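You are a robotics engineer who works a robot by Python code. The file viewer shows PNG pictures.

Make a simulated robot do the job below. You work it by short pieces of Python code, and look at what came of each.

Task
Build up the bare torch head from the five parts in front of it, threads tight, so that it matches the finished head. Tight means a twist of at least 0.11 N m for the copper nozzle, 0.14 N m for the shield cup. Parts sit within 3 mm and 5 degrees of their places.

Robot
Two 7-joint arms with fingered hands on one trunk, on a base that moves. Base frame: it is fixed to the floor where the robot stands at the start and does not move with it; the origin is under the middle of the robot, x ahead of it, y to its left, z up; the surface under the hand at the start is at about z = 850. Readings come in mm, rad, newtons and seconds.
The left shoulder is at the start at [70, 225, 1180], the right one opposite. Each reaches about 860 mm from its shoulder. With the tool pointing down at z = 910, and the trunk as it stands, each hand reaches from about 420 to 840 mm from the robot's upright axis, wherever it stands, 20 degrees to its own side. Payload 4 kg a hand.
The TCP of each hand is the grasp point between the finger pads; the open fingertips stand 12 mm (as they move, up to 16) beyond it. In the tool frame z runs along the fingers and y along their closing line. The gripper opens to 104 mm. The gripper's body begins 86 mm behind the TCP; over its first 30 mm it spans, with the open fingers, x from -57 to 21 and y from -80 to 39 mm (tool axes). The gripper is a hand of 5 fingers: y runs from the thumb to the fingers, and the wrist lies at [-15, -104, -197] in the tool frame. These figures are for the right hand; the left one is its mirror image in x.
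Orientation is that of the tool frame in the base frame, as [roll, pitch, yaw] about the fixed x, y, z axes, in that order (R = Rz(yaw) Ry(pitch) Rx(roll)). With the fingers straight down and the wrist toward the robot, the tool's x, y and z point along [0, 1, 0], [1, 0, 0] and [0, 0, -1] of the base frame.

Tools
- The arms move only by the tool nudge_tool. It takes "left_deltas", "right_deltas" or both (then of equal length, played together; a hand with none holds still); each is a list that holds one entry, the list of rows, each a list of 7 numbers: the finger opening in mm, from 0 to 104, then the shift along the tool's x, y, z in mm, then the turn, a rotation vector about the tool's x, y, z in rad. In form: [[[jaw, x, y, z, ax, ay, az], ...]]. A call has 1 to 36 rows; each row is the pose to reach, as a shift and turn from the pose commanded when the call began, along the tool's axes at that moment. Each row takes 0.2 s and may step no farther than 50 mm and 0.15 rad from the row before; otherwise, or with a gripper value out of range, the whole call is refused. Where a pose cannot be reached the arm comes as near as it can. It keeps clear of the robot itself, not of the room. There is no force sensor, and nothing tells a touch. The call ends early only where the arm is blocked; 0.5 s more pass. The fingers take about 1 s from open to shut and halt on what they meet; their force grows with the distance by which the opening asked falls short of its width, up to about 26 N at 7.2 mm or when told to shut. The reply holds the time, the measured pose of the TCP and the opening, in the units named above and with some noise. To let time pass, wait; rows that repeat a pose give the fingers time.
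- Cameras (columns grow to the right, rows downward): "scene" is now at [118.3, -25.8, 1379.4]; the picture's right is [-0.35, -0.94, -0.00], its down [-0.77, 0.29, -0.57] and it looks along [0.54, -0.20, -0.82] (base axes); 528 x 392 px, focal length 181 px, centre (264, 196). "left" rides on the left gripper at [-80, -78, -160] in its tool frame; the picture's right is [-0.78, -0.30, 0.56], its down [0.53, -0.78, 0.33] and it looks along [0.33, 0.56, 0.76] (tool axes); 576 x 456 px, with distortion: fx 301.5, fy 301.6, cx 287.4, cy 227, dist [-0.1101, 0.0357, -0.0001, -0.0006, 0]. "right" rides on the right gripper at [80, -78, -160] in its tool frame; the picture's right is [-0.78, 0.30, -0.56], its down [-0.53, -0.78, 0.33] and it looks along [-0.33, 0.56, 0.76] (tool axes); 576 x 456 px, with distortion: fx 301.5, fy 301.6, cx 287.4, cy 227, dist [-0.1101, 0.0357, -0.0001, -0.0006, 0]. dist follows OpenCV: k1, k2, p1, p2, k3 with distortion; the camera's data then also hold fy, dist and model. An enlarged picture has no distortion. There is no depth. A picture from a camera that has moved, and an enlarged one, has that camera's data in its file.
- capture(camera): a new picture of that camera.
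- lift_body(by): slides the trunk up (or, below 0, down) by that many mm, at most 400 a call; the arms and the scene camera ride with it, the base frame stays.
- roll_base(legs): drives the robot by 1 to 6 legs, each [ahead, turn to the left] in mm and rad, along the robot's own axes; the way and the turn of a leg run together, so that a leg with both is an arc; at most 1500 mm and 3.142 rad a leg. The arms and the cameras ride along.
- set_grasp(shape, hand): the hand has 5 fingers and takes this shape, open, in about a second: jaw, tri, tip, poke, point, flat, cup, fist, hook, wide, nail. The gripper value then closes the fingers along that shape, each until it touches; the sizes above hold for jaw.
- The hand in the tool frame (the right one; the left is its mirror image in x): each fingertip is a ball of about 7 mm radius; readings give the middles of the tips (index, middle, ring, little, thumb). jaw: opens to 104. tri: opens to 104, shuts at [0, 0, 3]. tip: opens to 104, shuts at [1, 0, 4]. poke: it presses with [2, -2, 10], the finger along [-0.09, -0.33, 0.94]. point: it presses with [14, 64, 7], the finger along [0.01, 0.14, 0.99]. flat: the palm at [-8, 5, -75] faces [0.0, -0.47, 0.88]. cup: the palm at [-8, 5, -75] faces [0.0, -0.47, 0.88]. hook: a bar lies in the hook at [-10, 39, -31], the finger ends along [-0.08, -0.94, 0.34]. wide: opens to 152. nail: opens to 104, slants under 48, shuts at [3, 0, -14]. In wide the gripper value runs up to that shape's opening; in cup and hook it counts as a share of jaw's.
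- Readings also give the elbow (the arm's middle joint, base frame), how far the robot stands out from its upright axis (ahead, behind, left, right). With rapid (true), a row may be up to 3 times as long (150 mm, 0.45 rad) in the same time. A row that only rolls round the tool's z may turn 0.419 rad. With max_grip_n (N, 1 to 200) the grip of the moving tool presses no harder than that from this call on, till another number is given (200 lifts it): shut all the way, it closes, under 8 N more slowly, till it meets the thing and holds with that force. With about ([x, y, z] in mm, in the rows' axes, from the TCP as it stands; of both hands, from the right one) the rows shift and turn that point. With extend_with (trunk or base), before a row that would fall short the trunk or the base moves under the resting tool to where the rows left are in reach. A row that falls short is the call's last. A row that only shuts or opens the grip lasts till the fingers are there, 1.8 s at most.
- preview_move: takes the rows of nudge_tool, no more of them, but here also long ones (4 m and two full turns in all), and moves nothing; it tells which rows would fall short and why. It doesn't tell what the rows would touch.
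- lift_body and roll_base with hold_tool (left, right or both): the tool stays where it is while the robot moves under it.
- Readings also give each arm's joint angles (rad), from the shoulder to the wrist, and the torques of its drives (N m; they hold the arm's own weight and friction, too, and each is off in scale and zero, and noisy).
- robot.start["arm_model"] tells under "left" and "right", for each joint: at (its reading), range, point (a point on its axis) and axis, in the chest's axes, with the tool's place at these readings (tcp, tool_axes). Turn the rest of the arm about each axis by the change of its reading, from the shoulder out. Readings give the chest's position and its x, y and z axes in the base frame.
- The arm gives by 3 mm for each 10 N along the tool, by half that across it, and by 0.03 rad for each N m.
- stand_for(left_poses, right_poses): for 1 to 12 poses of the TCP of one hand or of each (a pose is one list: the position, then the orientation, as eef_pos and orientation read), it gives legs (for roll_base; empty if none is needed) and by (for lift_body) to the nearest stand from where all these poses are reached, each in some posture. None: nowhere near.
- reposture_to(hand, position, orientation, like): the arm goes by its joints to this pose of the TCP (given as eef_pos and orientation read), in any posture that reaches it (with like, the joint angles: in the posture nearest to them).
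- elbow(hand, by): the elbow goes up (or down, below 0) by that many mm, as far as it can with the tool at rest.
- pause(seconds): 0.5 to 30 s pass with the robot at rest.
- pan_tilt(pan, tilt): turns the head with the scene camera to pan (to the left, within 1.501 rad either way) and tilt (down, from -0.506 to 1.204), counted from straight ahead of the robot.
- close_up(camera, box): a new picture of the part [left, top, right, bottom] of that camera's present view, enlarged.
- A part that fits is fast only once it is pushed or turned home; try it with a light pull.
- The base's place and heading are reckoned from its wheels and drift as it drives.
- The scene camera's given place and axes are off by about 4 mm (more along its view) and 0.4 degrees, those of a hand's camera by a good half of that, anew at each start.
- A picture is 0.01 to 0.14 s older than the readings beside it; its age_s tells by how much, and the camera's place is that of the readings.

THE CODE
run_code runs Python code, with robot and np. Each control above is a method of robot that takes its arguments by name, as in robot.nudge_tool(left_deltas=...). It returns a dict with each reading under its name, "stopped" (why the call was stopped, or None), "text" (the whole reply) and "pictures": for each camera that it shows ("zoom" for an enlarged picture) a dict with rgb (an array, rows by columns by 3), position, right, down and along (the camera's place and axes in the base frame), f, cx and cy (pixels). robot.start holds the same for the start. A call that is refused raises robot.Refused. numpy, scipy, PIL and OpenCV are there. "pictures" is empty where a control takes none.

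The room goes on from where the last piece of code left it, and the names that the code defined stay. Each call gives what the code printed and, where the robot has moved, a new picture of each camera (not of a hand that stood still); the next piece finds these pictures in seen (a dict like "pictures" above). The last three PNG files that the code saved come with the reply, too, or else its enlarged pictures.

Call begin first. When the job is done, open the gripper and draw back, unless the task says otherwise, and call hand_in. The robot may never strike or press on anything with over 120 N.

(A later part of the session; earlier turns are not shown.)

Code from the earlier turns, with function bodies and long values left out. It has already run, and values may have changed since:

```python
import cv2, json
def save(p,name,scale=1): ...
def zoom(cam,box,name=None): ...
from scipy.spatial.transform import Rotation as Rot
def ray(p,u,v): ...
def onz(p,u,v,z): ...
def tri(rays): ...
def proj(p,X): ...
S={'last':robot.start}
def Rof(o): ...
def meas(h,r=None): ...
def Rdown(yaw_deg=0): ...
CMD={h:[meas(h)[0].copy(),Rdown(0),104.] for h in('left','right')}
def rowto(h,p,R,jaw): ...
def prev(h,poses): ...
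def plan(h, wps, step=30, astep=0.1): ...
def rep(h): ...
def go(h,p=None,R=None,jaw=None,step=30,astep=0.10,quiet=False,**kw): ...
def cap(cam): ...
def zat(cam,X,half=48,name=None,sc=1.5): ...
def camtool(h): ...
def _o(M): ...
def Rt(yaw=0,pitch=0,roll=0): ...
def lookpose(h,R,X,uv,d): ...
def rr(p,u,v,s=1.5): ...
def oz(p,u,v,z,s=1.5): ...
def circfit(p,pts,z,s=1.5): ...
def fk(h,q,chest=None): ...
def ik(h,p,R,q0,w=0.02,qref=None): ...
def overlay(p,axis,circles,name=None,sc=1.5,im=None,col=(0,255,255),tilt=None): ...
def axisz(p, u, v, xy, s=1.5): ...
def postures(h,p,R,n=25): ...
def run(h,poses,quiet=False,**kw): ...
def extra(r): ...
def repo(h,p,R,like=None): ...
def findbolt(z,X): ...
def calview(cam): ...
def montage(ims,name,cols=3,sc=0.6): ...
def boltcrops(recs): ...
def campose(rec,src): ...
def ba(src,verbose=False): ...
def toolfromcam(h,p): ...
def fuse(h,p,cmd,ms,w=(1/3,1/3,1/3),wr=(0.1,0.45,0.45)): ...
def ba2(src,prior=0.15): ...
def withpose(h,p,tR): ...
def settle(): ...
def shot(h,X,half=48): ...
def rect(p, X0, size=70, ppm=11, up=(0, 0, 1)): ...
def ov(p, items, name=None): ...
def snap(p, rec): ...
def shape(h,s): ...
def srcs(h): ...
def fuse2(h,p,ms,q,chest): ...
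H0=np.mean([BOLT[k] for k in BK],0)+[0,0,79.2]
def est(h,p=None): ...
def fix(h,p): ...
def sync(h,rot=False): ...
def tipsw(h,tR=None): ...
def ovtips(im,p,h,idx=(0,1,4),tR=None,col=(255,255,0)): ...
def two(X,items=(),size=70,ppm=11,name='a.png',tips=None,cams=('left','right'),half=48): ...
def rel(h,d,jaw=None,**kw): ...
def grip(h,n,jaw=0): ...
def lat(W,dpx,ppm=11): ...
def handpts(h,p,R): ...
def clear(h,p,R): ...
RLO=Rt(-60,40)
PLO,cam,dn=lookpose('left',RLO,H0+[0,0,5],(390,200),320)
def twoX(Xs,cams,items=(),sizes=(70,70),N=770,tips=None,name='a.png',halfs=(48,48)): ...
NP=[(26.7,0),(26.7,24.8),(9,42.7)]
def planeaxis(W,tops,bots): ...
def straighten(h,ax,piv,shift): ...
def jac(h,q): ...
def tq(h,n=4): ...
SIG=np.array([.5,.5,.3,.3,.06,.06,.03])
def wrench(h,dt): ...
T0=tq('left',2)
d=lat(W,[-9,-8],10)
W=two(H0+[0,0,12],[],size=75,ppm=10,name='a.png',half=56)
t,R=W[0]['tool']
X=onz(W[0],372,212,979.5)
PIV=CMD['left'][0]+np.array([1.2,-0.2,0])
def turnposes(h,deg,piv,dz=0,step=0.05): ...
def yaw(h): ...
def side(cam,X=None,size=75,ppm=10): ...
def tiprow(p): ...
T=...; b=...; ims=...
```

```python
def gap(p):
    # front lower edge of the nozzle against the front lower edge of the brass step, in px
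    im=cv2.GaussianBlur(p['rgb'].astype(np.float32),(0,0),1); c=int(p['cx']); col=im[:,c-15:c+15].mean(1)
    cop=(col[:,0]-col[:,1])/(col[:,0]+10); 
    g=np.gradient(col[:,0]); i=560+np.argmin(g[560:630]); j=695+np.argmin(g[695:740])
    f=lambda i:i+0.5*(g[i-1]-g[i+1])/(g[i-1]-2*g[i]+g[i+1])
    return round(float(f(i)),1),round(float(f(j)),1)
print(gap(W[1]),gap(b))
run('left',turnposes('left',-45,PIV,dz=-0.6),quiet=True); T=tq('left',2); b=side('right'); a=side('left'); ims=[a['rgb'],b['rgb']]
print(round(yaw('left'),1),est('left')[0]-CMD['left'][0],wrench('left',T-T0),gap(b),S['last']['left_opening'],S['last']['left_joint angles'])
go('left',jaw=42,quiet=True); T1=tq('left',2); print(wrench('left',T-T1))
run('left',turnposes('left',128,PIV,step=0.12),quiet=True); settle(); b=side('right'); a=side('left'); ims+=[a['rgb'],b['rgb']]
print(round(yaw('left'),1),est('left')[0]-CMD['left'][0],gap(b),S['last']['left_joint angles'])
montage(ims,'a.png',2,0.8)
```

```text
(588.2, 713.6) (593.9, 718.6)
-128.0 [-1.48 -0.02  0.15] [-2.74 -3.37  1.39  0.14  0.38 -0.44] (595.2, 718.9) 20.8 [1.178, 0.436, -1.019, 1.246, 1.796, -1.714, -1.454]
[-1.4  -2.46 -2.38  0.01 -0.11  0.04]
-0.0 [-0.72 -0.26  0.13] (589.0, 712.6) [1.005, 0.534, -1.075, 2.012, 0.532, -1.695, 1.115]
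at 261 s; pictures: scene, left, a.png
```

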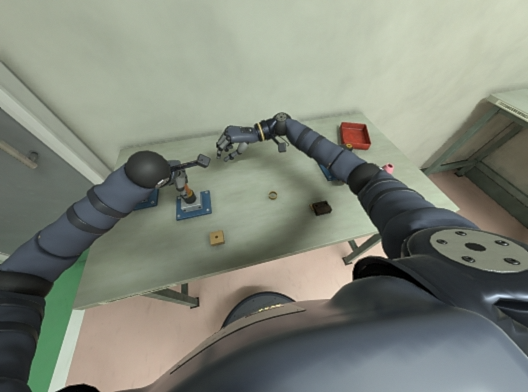

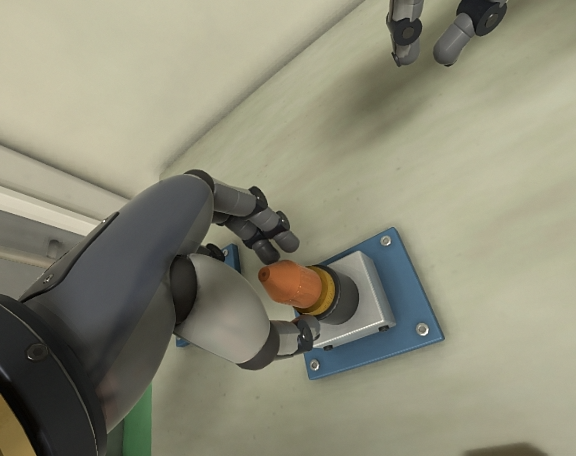

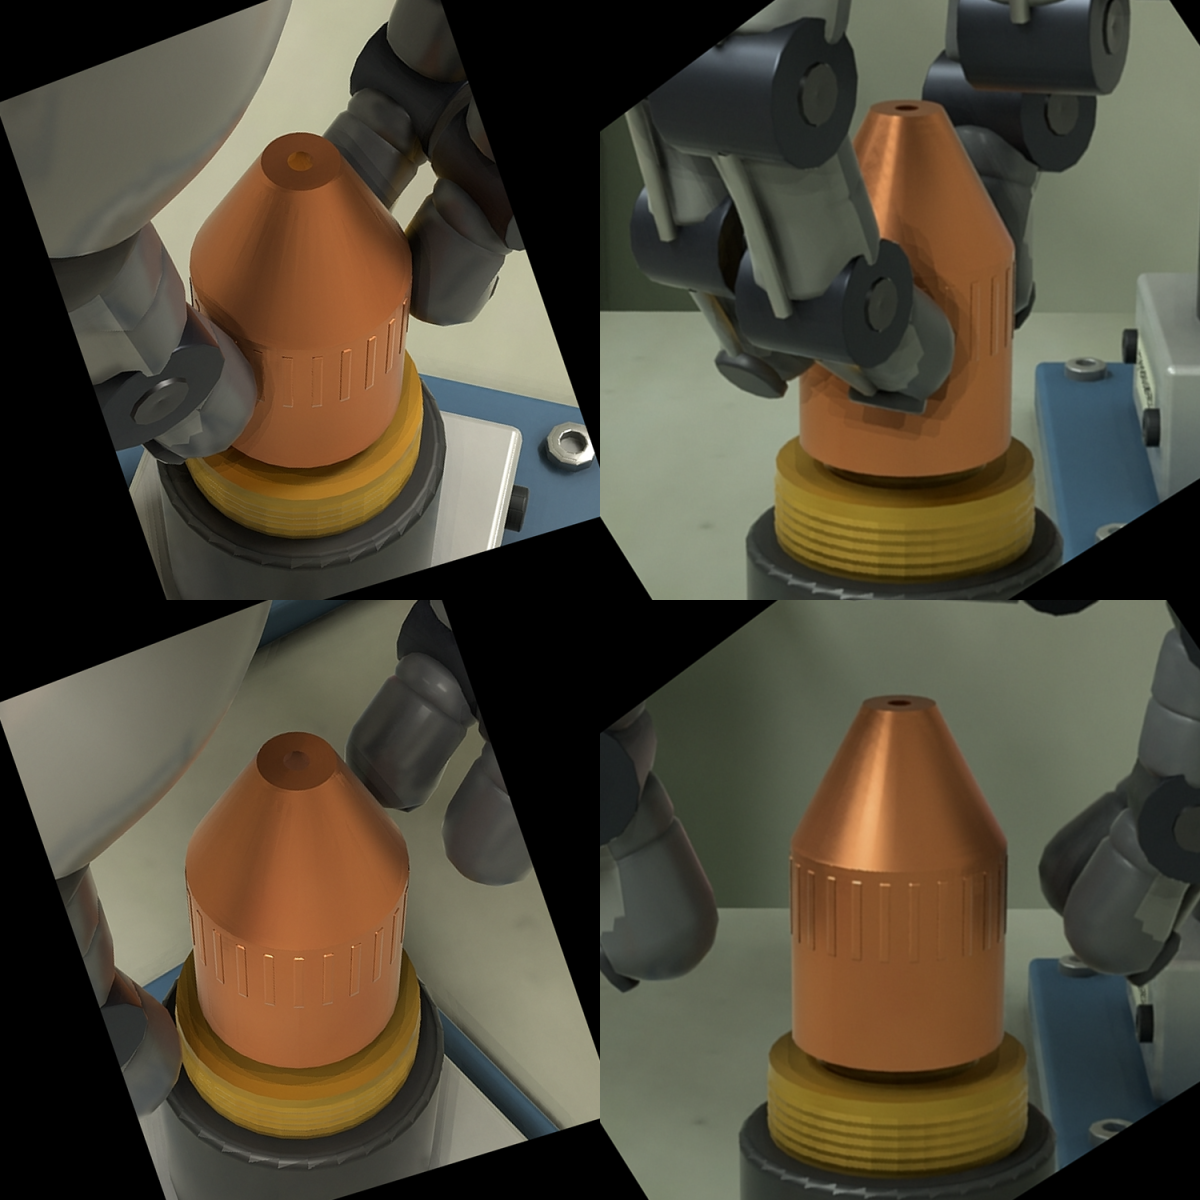

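```python
def stroke(h,piv,deg=130,n=7,dz=-0.35,openj=42,seg=2,cam='right',gapf=None,back=True):
    p,R,_=CMD[h]; run(h,[(p,R,0)],quiet=True,max_grip_n=n); settle(); out=[]
    for k in range(seg):
        run(h,turnposes(h,-deg/seg,piv,dz=dz/seg,step=0.08),quiet=True); out.append(tq(h,2))
    a=side(h)
    go(h,jaw=openj,quiet=True); T1=tq(h,2); w=wrench(h,out[-1]-T1)
    if back: run(h,turnposes(h,deg,piv,step=0.14),quiet=True); settle()
    b=side(cam); g=(gapf or gap)(b)
    print('gap px',round(g[1]-g[0],1),'load at end',w,'tau',np.array(out)[:,4:].ravel(),'pos err',est(h)[0]-CMD[h][0])
    return a,b,out
ST=[]
for i in range(3): ST.append(stroke('left',PIV))
montage([s[k]['rgb'] for k in(0,1) for s in ST],'a.png',3,0.7)
```

```text
gap px 120.5 load at end [ 0.15 -2.81  1.04 -0.    0.02 -0.03] tau [0.   1.34 0.13 1.14 0.64 0.06] pos err [-0.37 -1.23  0.48]
gap px 116.7 load at end [ 4.65 -2.87 -0.33  0.04  0.   -0.06] tau [-0.47  0.68 -0.01  0.38  1.3  -0.13] pos err [-1.75  0.02 -0.17]
gap px 113.5 load at end [ 1.46 -2.45  0.11  0.    0.   -0.04] tau [-0.06  0.95  0.1   0.81  0.78  0.  ] pos err [-0.88 -0.23  0.39]
at 315 s; pictures: scene, a.png
```

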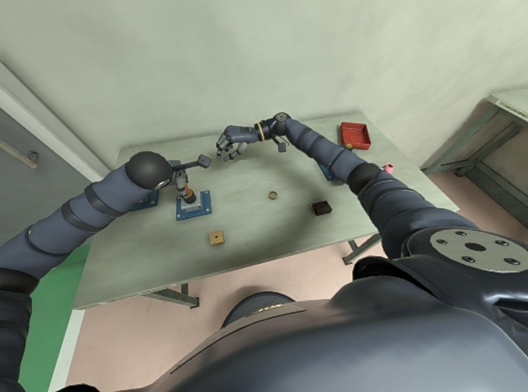

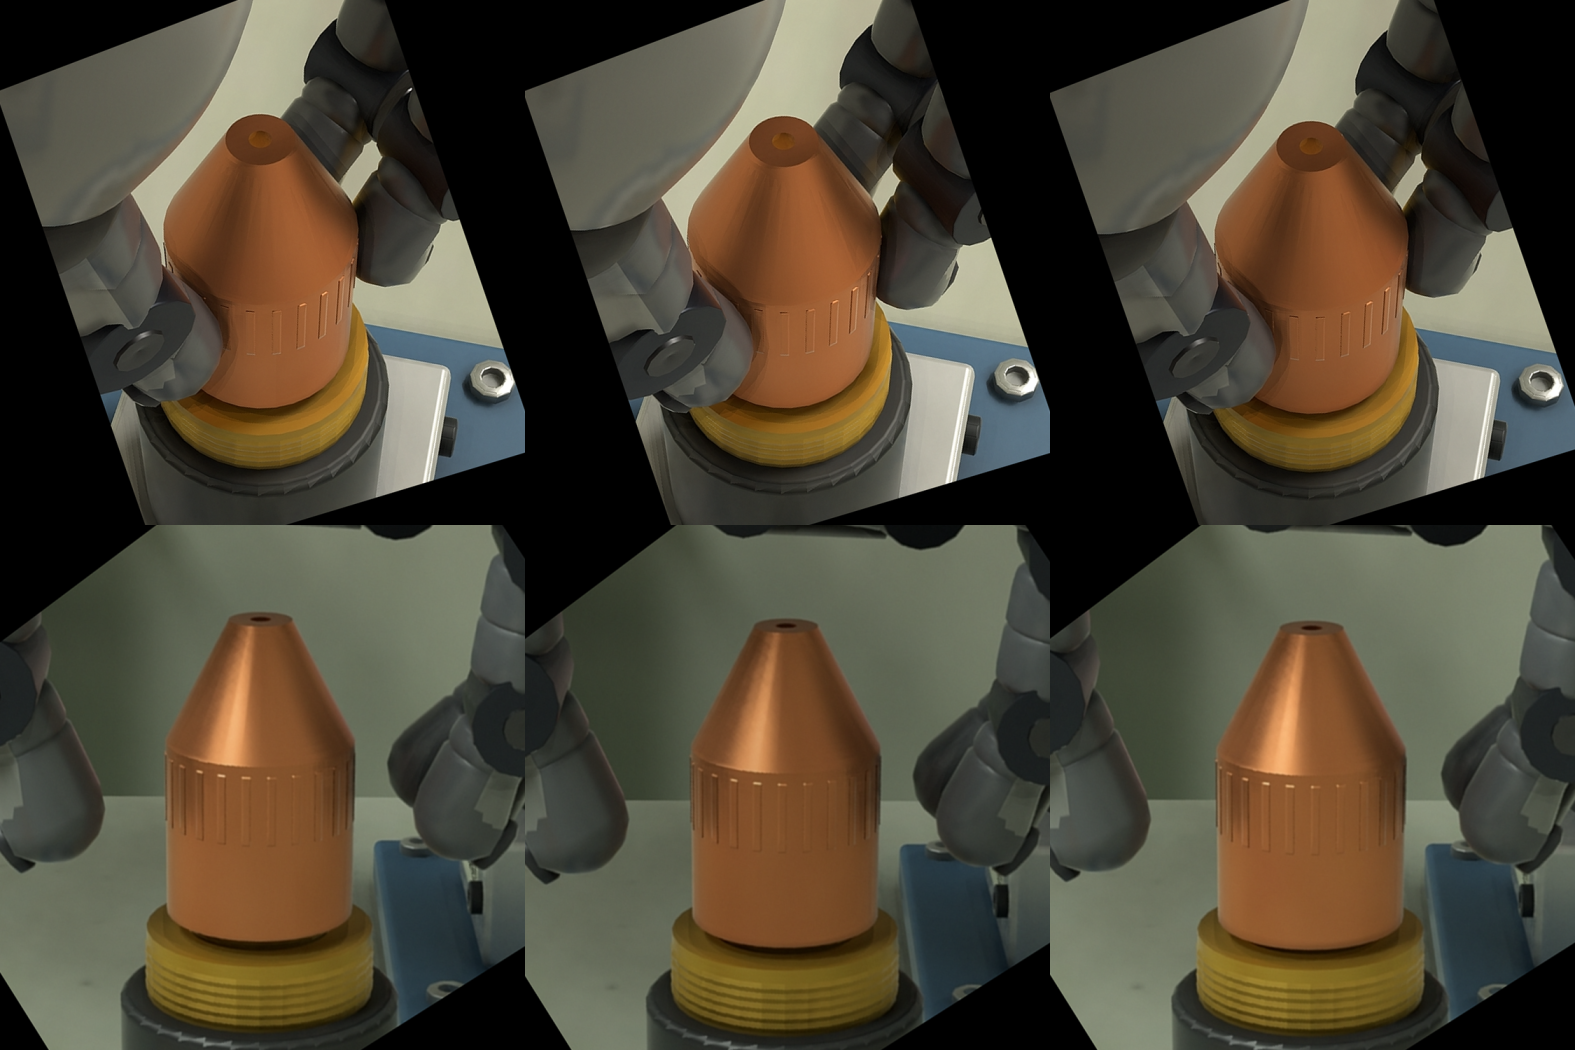

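```python
for i in range(4): ST.append(stroke('left',PIV))
montage([s[k]['rgb'] for k in(0,1) for s in ST[-3:]],'a.png',3,0.7)
```

```text
gap px 110.4 load at end [ 2.27 -2.62  0.28 -0.03  0.04 -0.05] tau [-0.18  0.98  0.06  0.81  0.92 -0.03] pos err [-1.8  -0.27 -0.77]
gap px 107.1 load at end [ 2.08 -2.82  0.65  0.04 -0.   -0.04] tau [-0.12  1.11  0.03  0.81  0.89 -0.01] pos err [-1.   -0.97 -0.01]
gap px 103.9 load at end [ 2.75 -2.73 -0.47  0.03 -0.   -0.04] tau [-0.27  0.86  0.06  0.61  0.99 -0.04] pos err [-0.24 -0.63  0.6 ]
gap px 100.7 load at end [ 4.53 -1.96 -0.46 -0.01  0.03 -0.02] tau [-0.46  0.76 -0.02  0.33  1.18 -0.09] pos err [-0.92 -1.32 -0.47]
at 386 s; pictures: scene, a.png
```

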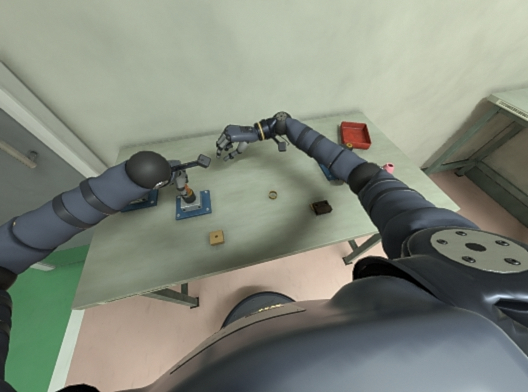

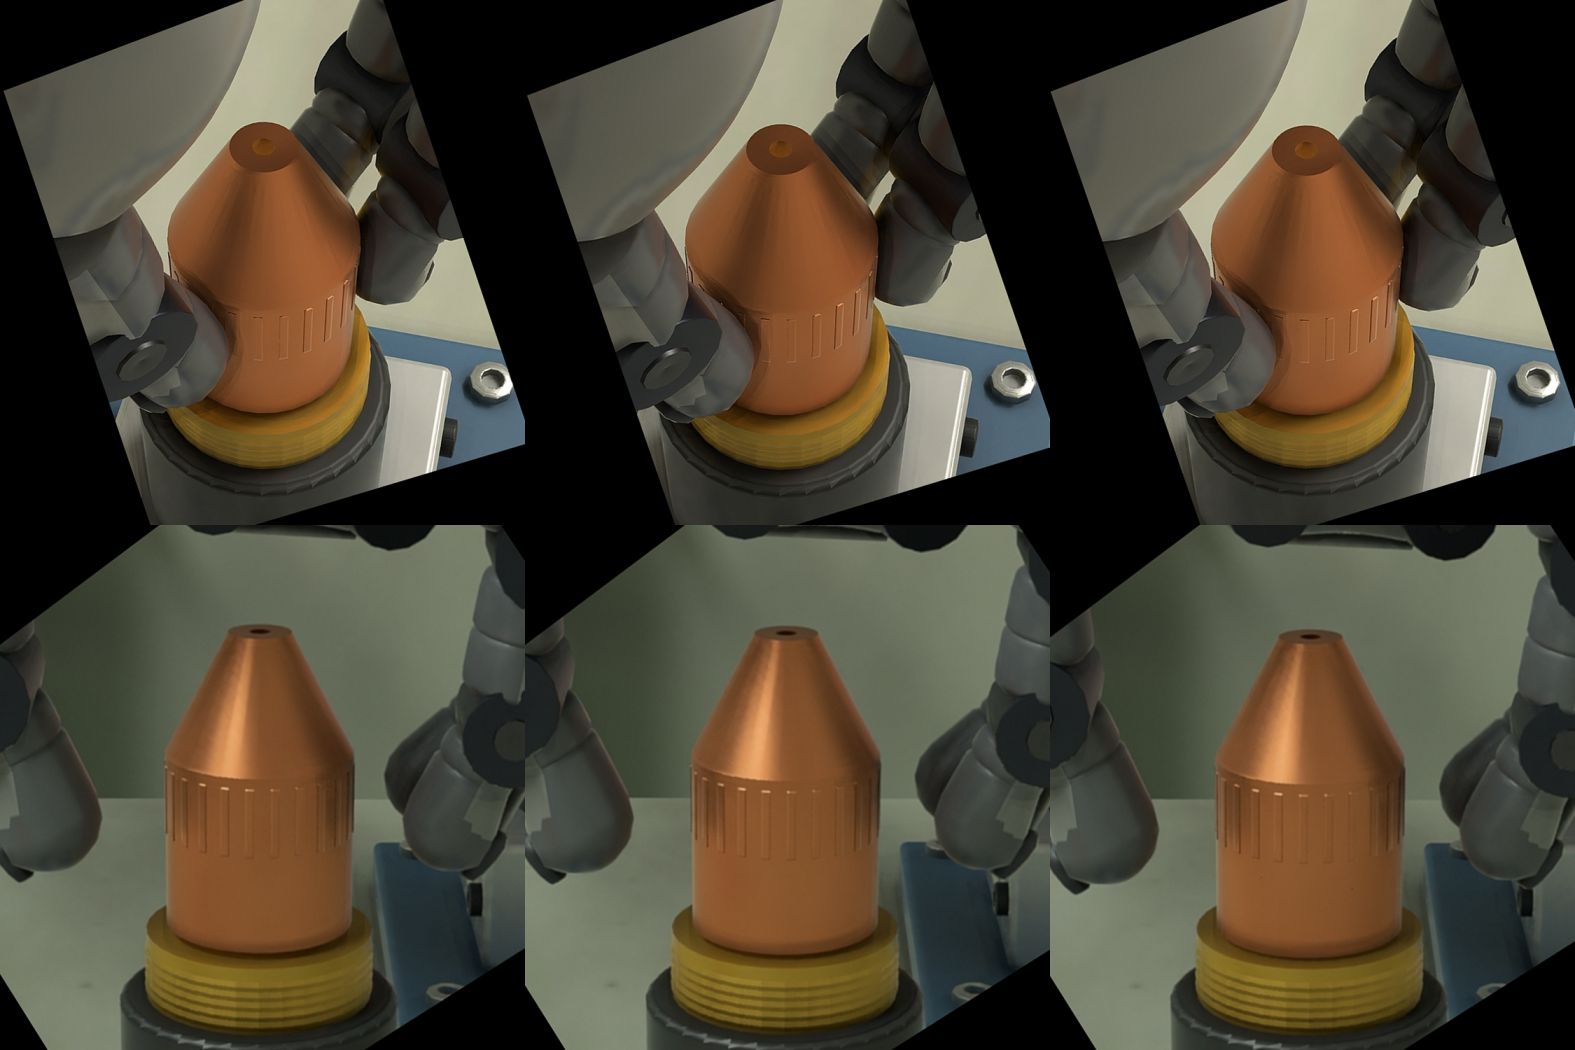

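```python
def headcx(p,rows=(620,660)):
    im=cv2.GaussianBlur(p['rgb'].astype(np.float32),(0,0),1); r=im[rows[0]:rows[1]].mean(0); s=(r[:,0]-r[:,2])/(r.sum(1)+30); g=np.gradient(s)
    def pk(lo,hi,sg):
        i=lo+np.argmax(sg*g[lo:hi]); return i+0.5*(g[i-1]-g[i+1])/(g[i-1]-2*g[i]+g[i+1])
    return (pk(190,245,1)+pk(510,560,-1))/2
def ribs(p,zb=933.9,span=(-38,8)):
    cx=headcx(p); c=H0+p['right']*(cx-p['cx'])/10; az=np.arctan2(*(p['position']-c)[[1,0]])
    th=np.radians(np.arange(-70,70,0.25)); zz=zb+np.arange(12,26,0.1)
    X=np.stack([c[0]+13.45*np.cos(az+th)[None]+0*zz[:,None],c[1]+13.45*np.sin(az+th)[None]+0*zz[:,None],zz[:,None]+0*th[None]],-1)
    m=proj(p,X.reshape(-1,3)).astype(np.float32).reshape(len(zz),len(th),2); U=cv2.remap(p['rgb'],m[...,0],m[...,1],cv2.INTER_LINEAR)[::-1]
    I=U.astype(np.float32).mean(2); hp=I-cv2.GaussianBlur(I,(0,0),6); top=np.clip(hp[10:55],0,None)**2; s=top.sum(0)
    k=(th>=np.radians(span[0]))&(th<np.radians(span[1])); z=(s[k]*np.exp(24j*th[k])).sum()
    return round(float(np.degrees(np.angle(z))/24),2),round(float(abs(z)/s[k].sum()),2),U
print([ribs(s[1])[:2] for s in ST])
ST.append(stroke('left',PIV,dz=-0.3)); print(ribs(ST[-1][1])[:2])
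ST.append(stroke('left',PIV,dz=0)); print(ribs(ST[-1][1])[:2])
montage([s[k]['rgb'] for k in(0,1) for s in ST[-3:]],'a.png',3,0.7)
montage([ribs(s[1])[2] for s in ST[-4:]],'b.png',1,1.5)
```

```text
[(-6.51, 0.3), (-1.65, 0.85), (2.87, 0.83), (-3.9, 0.85), (-5.57, 0.84), (3.8, 0.82), (-3.56, 0.61)]
gap px 99.5 load at end [ 2.71 -2.65 -0.63  0.01  0.02 -0.19] tau [-0.45  0.71 -0.01  0.63  0.86 -0.17] pos err [-0.82 -1.03 -0.22]
(-4.53, 0.59)
gap px 120.2 load at end [ 4.45 -1.69  0.74 -0.04  0.01 -0.17] tau [-0.78  1.12 -0.15  0.44  1.04 -0.21] pos err [-1.05 -0.3   0.17]
(6.02, 0.54)
at 421 s; pictures: scene, a.png, b.png
```

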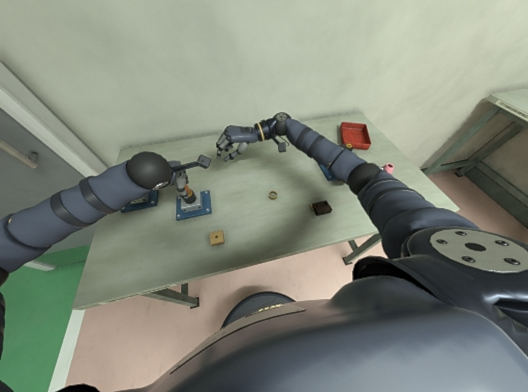

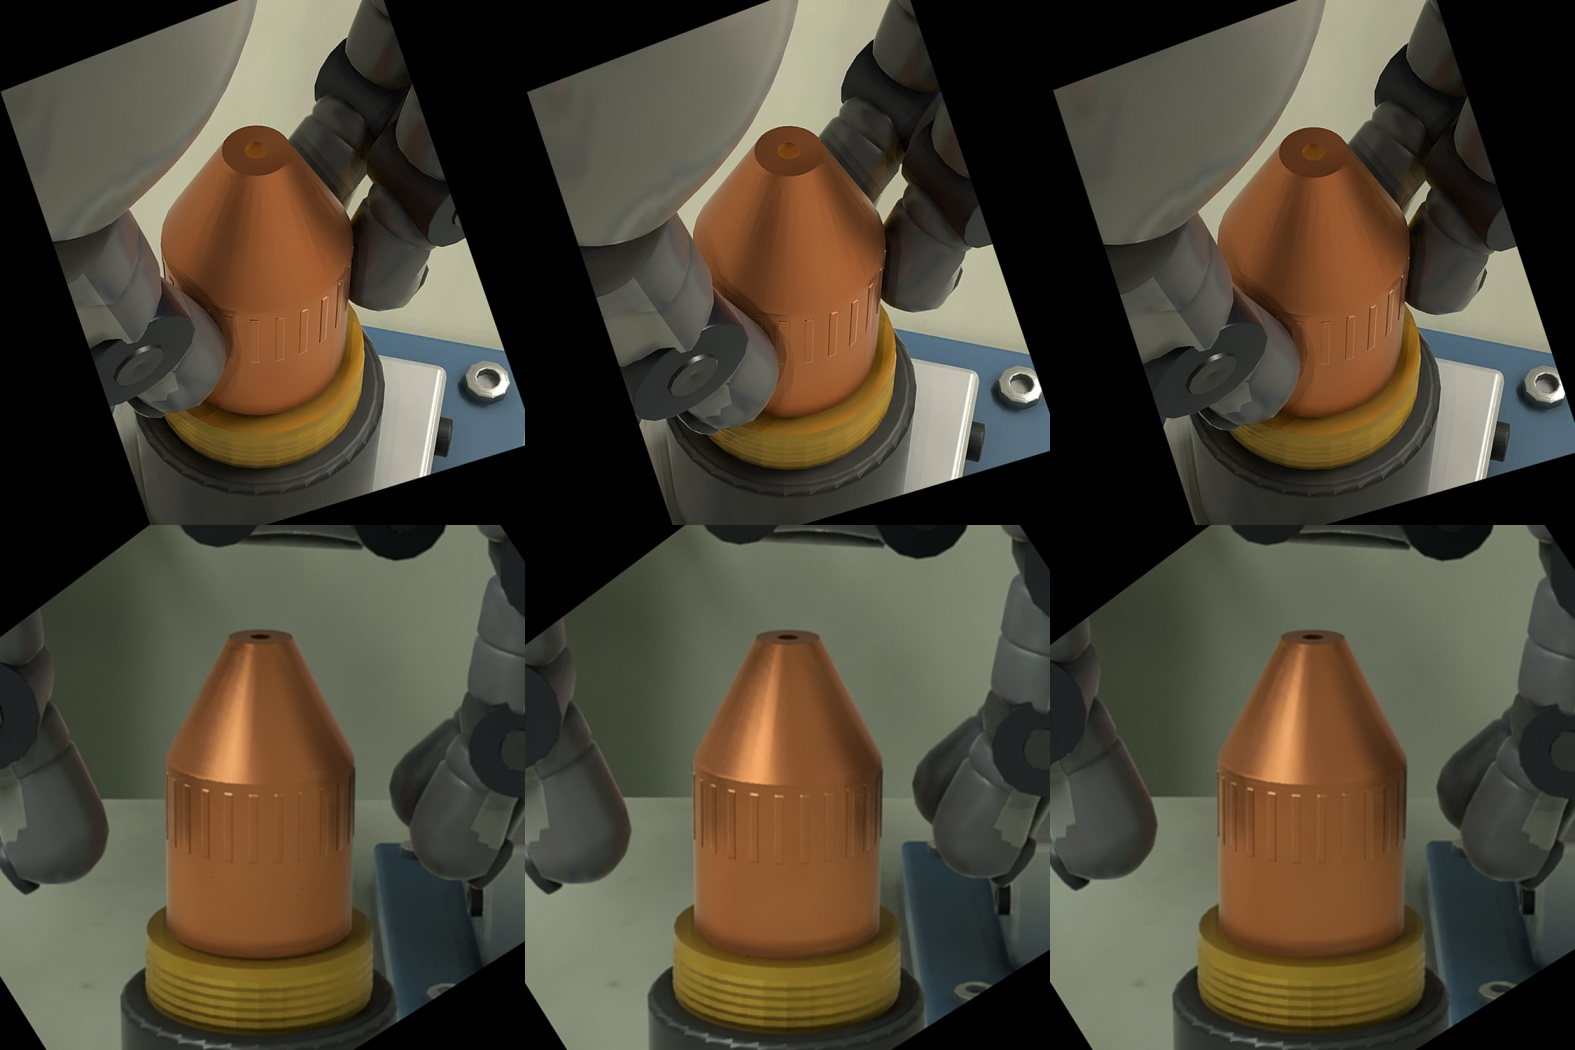

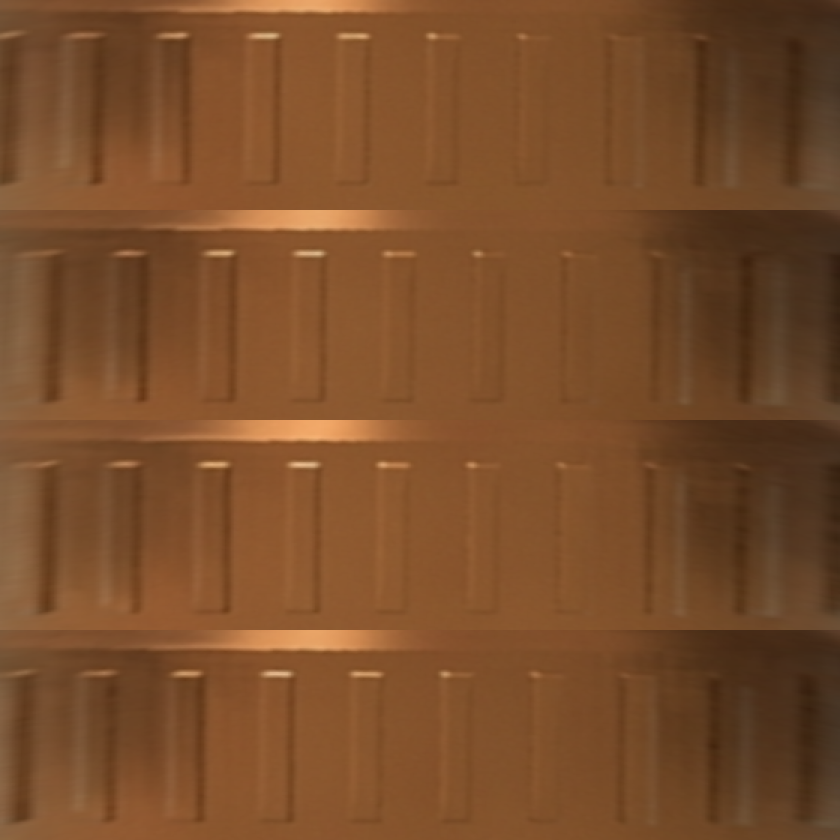

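```python
p,R,_=CMD['left']; run('left',[(p,R,0)],quiet=True,max_grip_n=10); Tg=tq('left',2)
for k in range(4):
    run('left',turnposes('left',-10,PIV),quiet=True); T=tq('left',2); b=side('right'); print(round(yaw('left')),ribs(b,span=(-50,0))[:2],T[4:])
go('left',jaw=42,quiet=True); T1=tq('left',3); print('load',wrench('left',T-T1))
run('left',turnposes('left',40,PIV,step=0.14),quiet=True); settle(); b=side('right'); print(ribs(b)[:2])
rel('left',[0,0,60],step=8); settle()
W=two(H0+[0,0,12],[(H0+[0,0,-8],NP,(0,255,255))],size=75,ppm=10,name='a.png',half=56)
```

```text
-10 (5.94, 0.51) [-0.9   0.34  0.01]
-20 (5.49, 0.51) [-0.57  1.11  0.07]
-30 (-0.92, 0.54) [-0.18  1.12  0.03]
-40 (-0.8, 0.54) [-0.98  0.74 -0.08]
load [ 1.93  2.18  2.17 -0.02  0.02 -0.16]
(-0.72, 0.55)
left t 439.0 pos [ 532.    91.4 1013.7] err [-1.48 -0.53 -1.16] rot err(mrad, base) [ 2.31 -0.88 -0.38] open 42.1
at 440 s; pictures: scene, left, a.png
```

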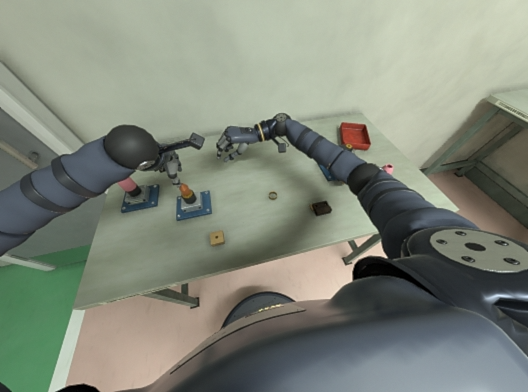

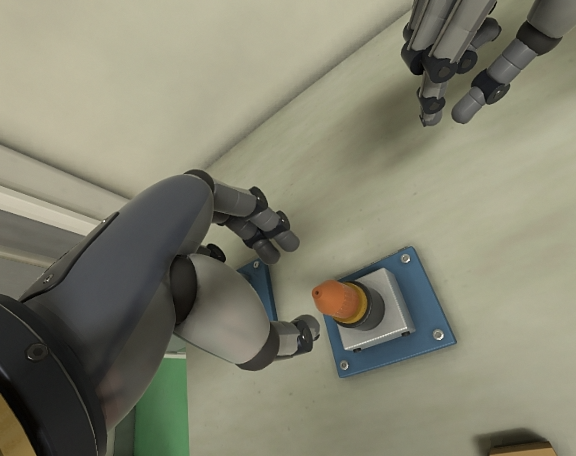

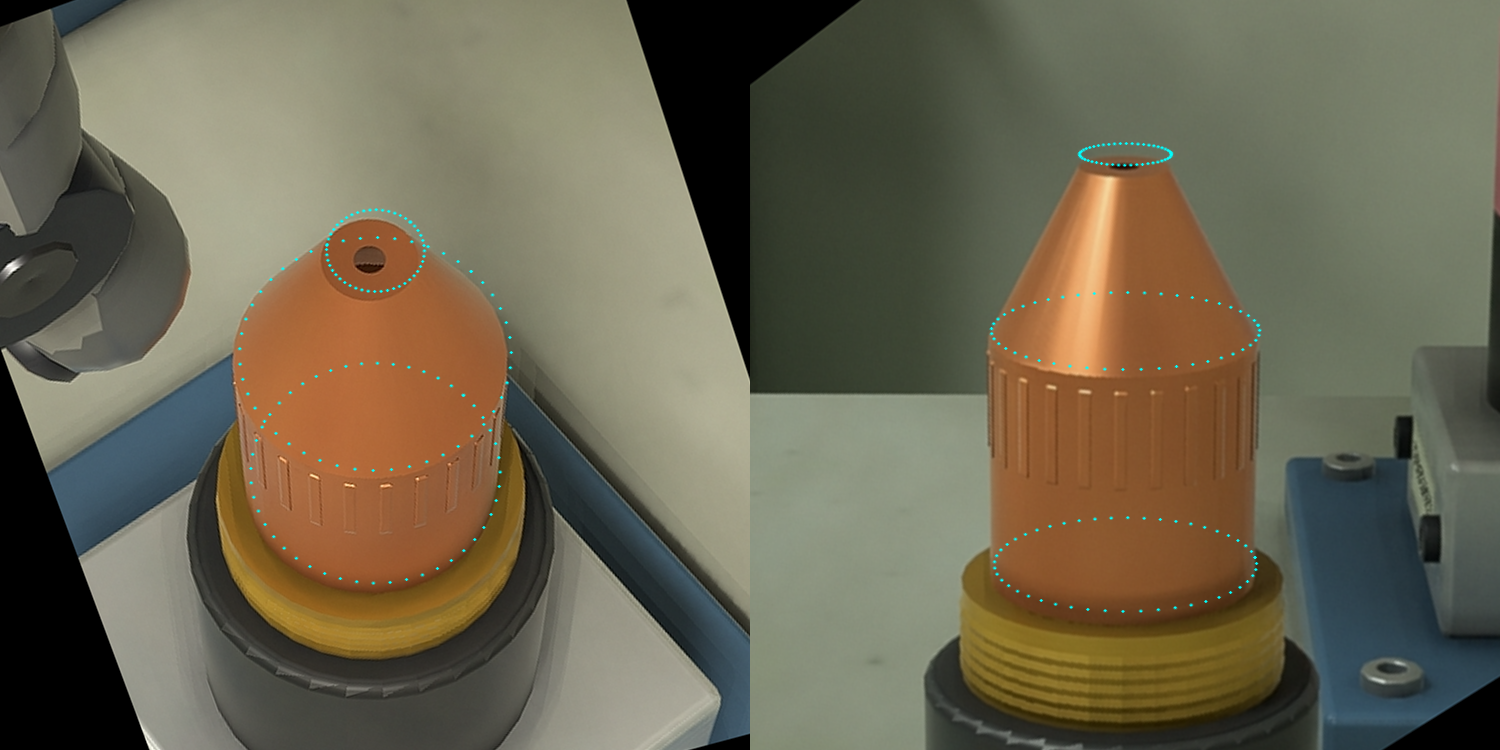

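```python
rel('left',[0,0,-60],step=8); settle()
# free-air reference torques along the same arc
REF=[]
for k in range(5):
    run('left',turnposes('left',-9,PIV),quiet=True); REF.append(tq('left',2))
run('left',turnposes('left',45,PIV,step=0.14),quiet=True)
p,R,_=CMD['left']; run('left',[(p,R,0)],quiet=True,max_grip_n=14); settle()
for k in range(5):
    run('left',turnposes('left',-9,PIV),quiet=True); T=tq('left',2); b=side('right'); print(round(yaw('left')),ribs(b,span=(-50,0))[:2],wrench('left',T-REF[k]))
a=side('left')
go('left',jaw=42,quiet=True); T1=tq('left',3); print('load',wrench('left',T-T1))
run('left',turnposes('left',45,PIV,step=0.14),quiet=True); settle(); b=side('right'); print(ribs(b)[:2])
montage([a['rgb'],b['rgb']],'a.png',2,1)
```

```text
left t 441.5 pos [532.4  91.  954. ] err [-1.08 -0.93 -0.86] rot err(mrad, base) [ 2.31 -0.88 -0.38] open 42.1
-9 (-0.7, 0.63) [ 0.39  1.8  -0.6   0.06  0.03 -0.04]
-18 (-0.72, 0.62) [ 1.22  2.48 -0.12  0.11  0.06 -0.2 ]
-27 (-0.83, 0.57) [-0.23  0.18 -0.07  0.04  0.01 -0.22]
-36 (-0.63, 0.57) [ 2.13  1.36 -0.25 -0.    0.06 -0.19]
-45 (-0.74, 0.53) [ 1.81  2.81  0.42 -0.07 -0.07 -0.17]
load [ 2.05  2.59  0.1  -0.08 -0.   -0.24]
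(-0.76, 0.55)
at 472 s; pictures: scene, left, a.png
```

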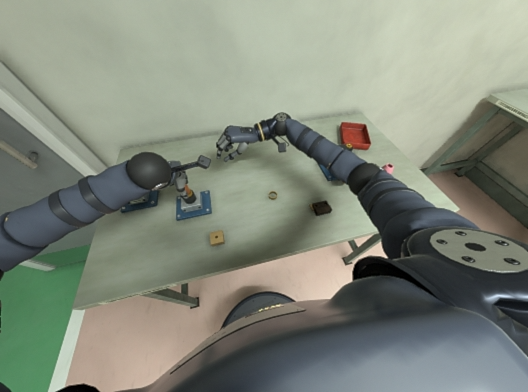

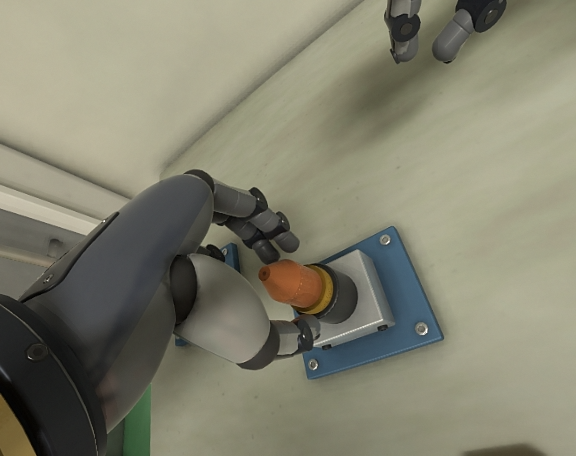

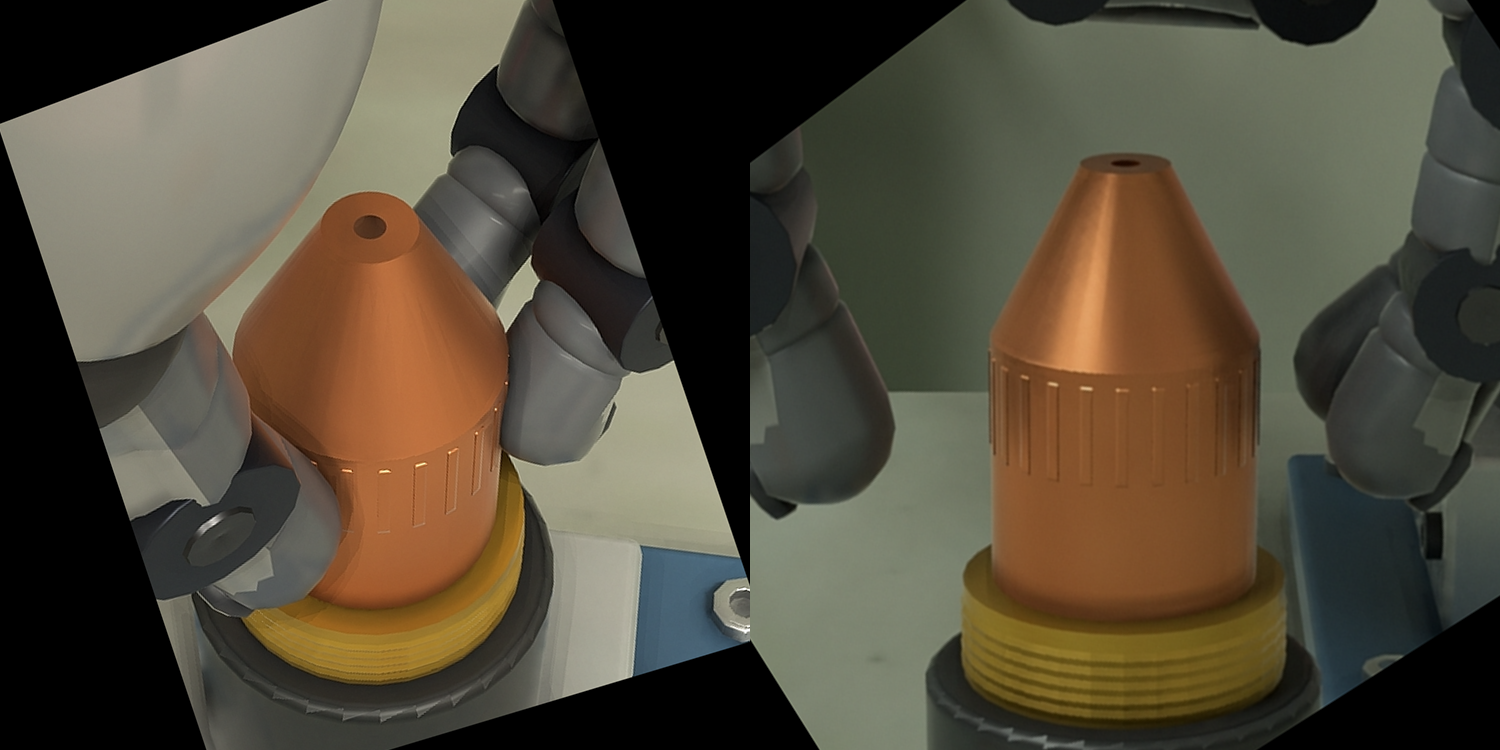

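```python
rel('left',[0,0,90],step=10); go('left',[520,240,1060],Rt(-55,30),jaw=12); go('left',PLO,RLO)
go('right',[560,-120,1030],Rt(60,20)); go('right',[480,-190,960],Rt(20,0)); shape('right','nail'); go('right',jaw=44); sync('right'); print(S['last']['right_joint angles'],S['last']['right_fingertips'])
G0=np.array([472.4,-190.1,850.3]); GP=[(32.7,0),(32.7,8),(27.8,8)]
W=twoX([G0+[0,0,4]]*2,('right','left'),[(G0,GP,(0,255,255))],(55,55))
save(rect(shot('left',CMD['right'][0]+[0,0,30]),CMD['right'][0]+[0,0,30],120,7),'b.png')
```

```text
left t 474.5 pos [ 533.4   91.8 1043.5] err [-0.08 -0.13 -1.36] rot err(mrad, base) [-1.69  0.12  1.66] open 41.9
left t 477.3 pos [ 518.7  239.3 1059.6] err [-1.3 -0.7 -0.4] rot err(mrad, base) [-1.63 -1.15  2.13] open 12.1
left t 478.3 pos [527.8 249.4 985.1] err [-1.74  0.49 -0.87] rot err(mrad, base) [-0.27 -2.46 -2.6 ] open 12.1
right t 480.8 pos [ 558.6 -119.5 1030.5] err [-1.4  0.5  0.5] rot err(mrad, base) [-6.74 -0.73  2.  ] open 11.7
right t 482.8 pos [ 479.7 -191.   960.5] err [-0.3 -1.   0.5] rot err(mrad, base) [-1.24  3.37  4.14] open 11.7
nail 93.9 [[-0.3, 54.8, 3.9], [-8.0, -3.9, -46.8], [-24.9, -6.7, -54.7], [-36.1, -7.8, -62.8], [-0.3, -58.1, 2.4]] []
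right t 485.4 pos [ 480.  -190.8  960.4] err [ 0.  -0.8  0.4] rot err(mrad, base) [-1.92  5.25  4.14] open 42.4
sync right [-0.51 -0.98  0.  ] [-2.55  3.54  3.01]
[1.162, 1.084, -1.253, 2.222, 0.937, -1.185, 0.822] [[1.1, 29.2, -14.5], [-8.8, -3.8, -47.1], [-25.3, -7.1, -56.2], [-36.6, -7.9, -62.1], [1.1, -30.3, -14.7]]
at 486 s; pictures: scene, right, left, a.png, b.png
```

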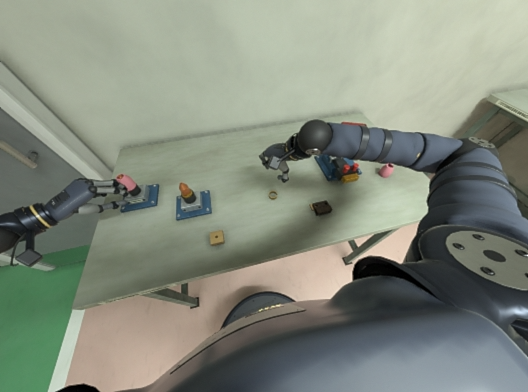

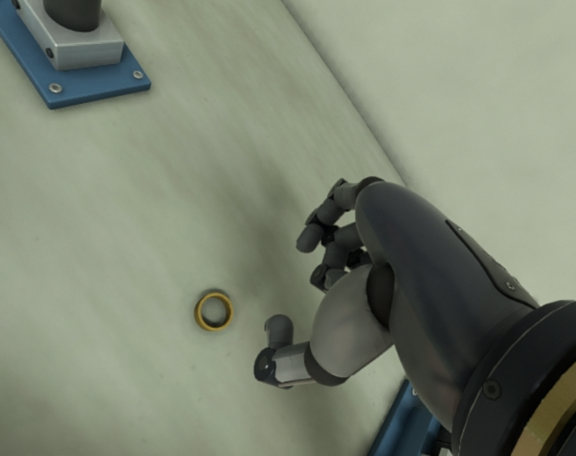

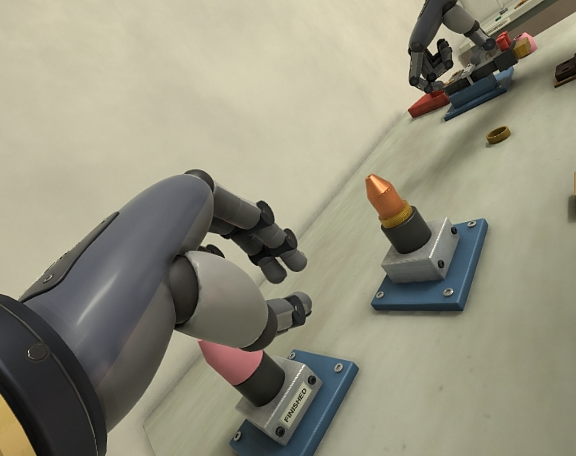

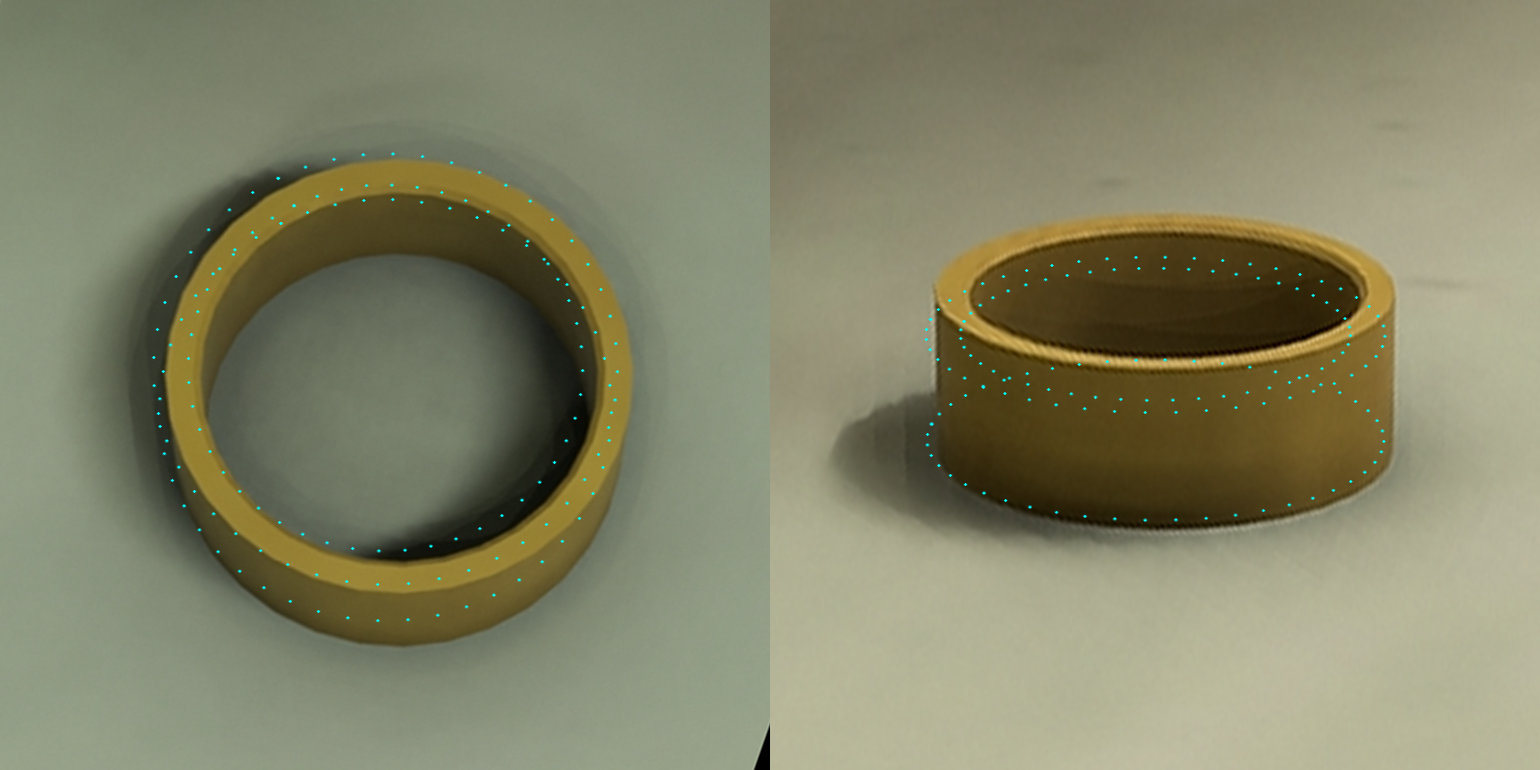

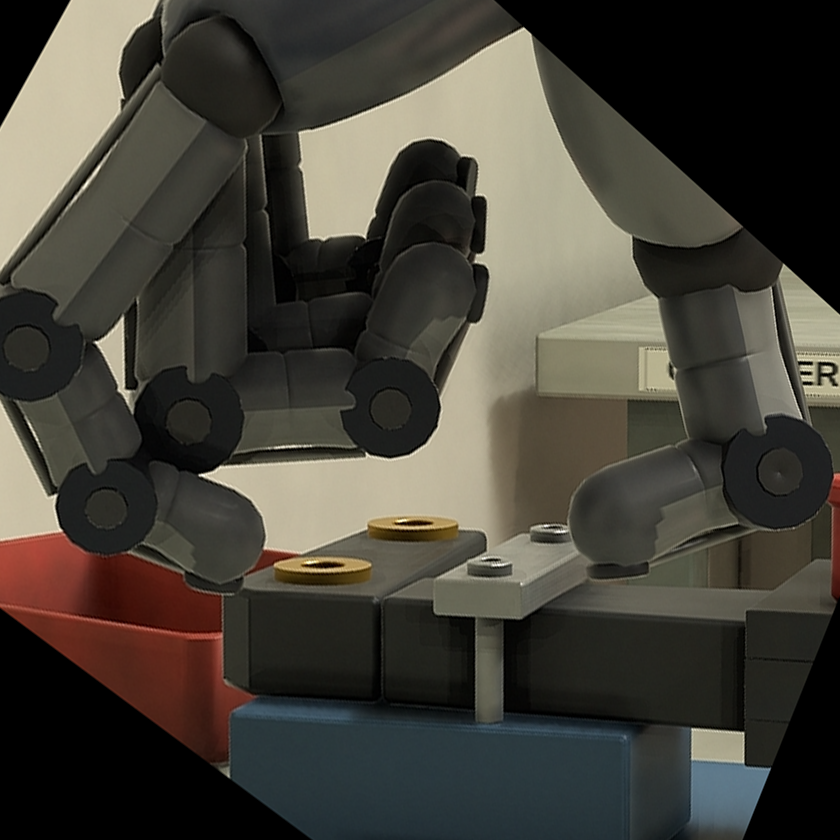

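```python
B,e=tri([ray(W[0],399,375),ray(W[1],395,291)]); print(B,e)
G0=np.array([B[0],B[1],850.3]); GP=[(33,0),(33,12),(28,12)]
shape('right','tri'); go('right',jaw=48); sync('right')
RG=Rt(20,0); gg=G0+[0,0,13.2]-RG@np.array([0,0.2,0])
go('right',gg+[0,0,30],RG,step=10); sync('right'); go('right',gg+[0,0,5],step=5); settle(); print(est('right')[0]-CMD['right'][0])
W=twoX([G0+[0,0,8]]*2,('right','left'),[(G0,GP,(0,255,255))],(85,85),tips='right',halfs=(70,48))
```

```text
[ 470.96 -190.02  861.27] [0.7408834341730862, 0.7408834341731595]
tri 92.2 [[8.7, 58.7, 2.7], [-8.9, 51.9, 3.8], [-25.3, -7.1, -56.2], [-36.6, -7.9, -62.1], [1.3, -56.6, 2.4]] []
right t 488.6 pos [ 480.  -190.8  960.4] err [0.51 0.18 0.4 ] rot err(mrad, base) [-1.92  5.25  4.14] open 47.7
sync right [-0. -0.  0.] [-2.56  3.54  3.  ]
right t 491.6 pos [ 472.3 -191.2  895.1] err [ 1.53 -1.11  1.6 ] rot err(mrad, base) [-1.92  5.25  4.14] open 47.7
sync right [ 1.17 -1.37  0.88] [-4.08  2.85  2.74]
right t 493.7 pos [ 471.1 -188.1  868.6] err [0.33 1.99 0.1 ] rot err(mrad, base) [-1.24  3.37  4.14] open 47.7
[ 0.18  1.35 -0.33]
at 494 s; pictures: scene, right, a.png
```

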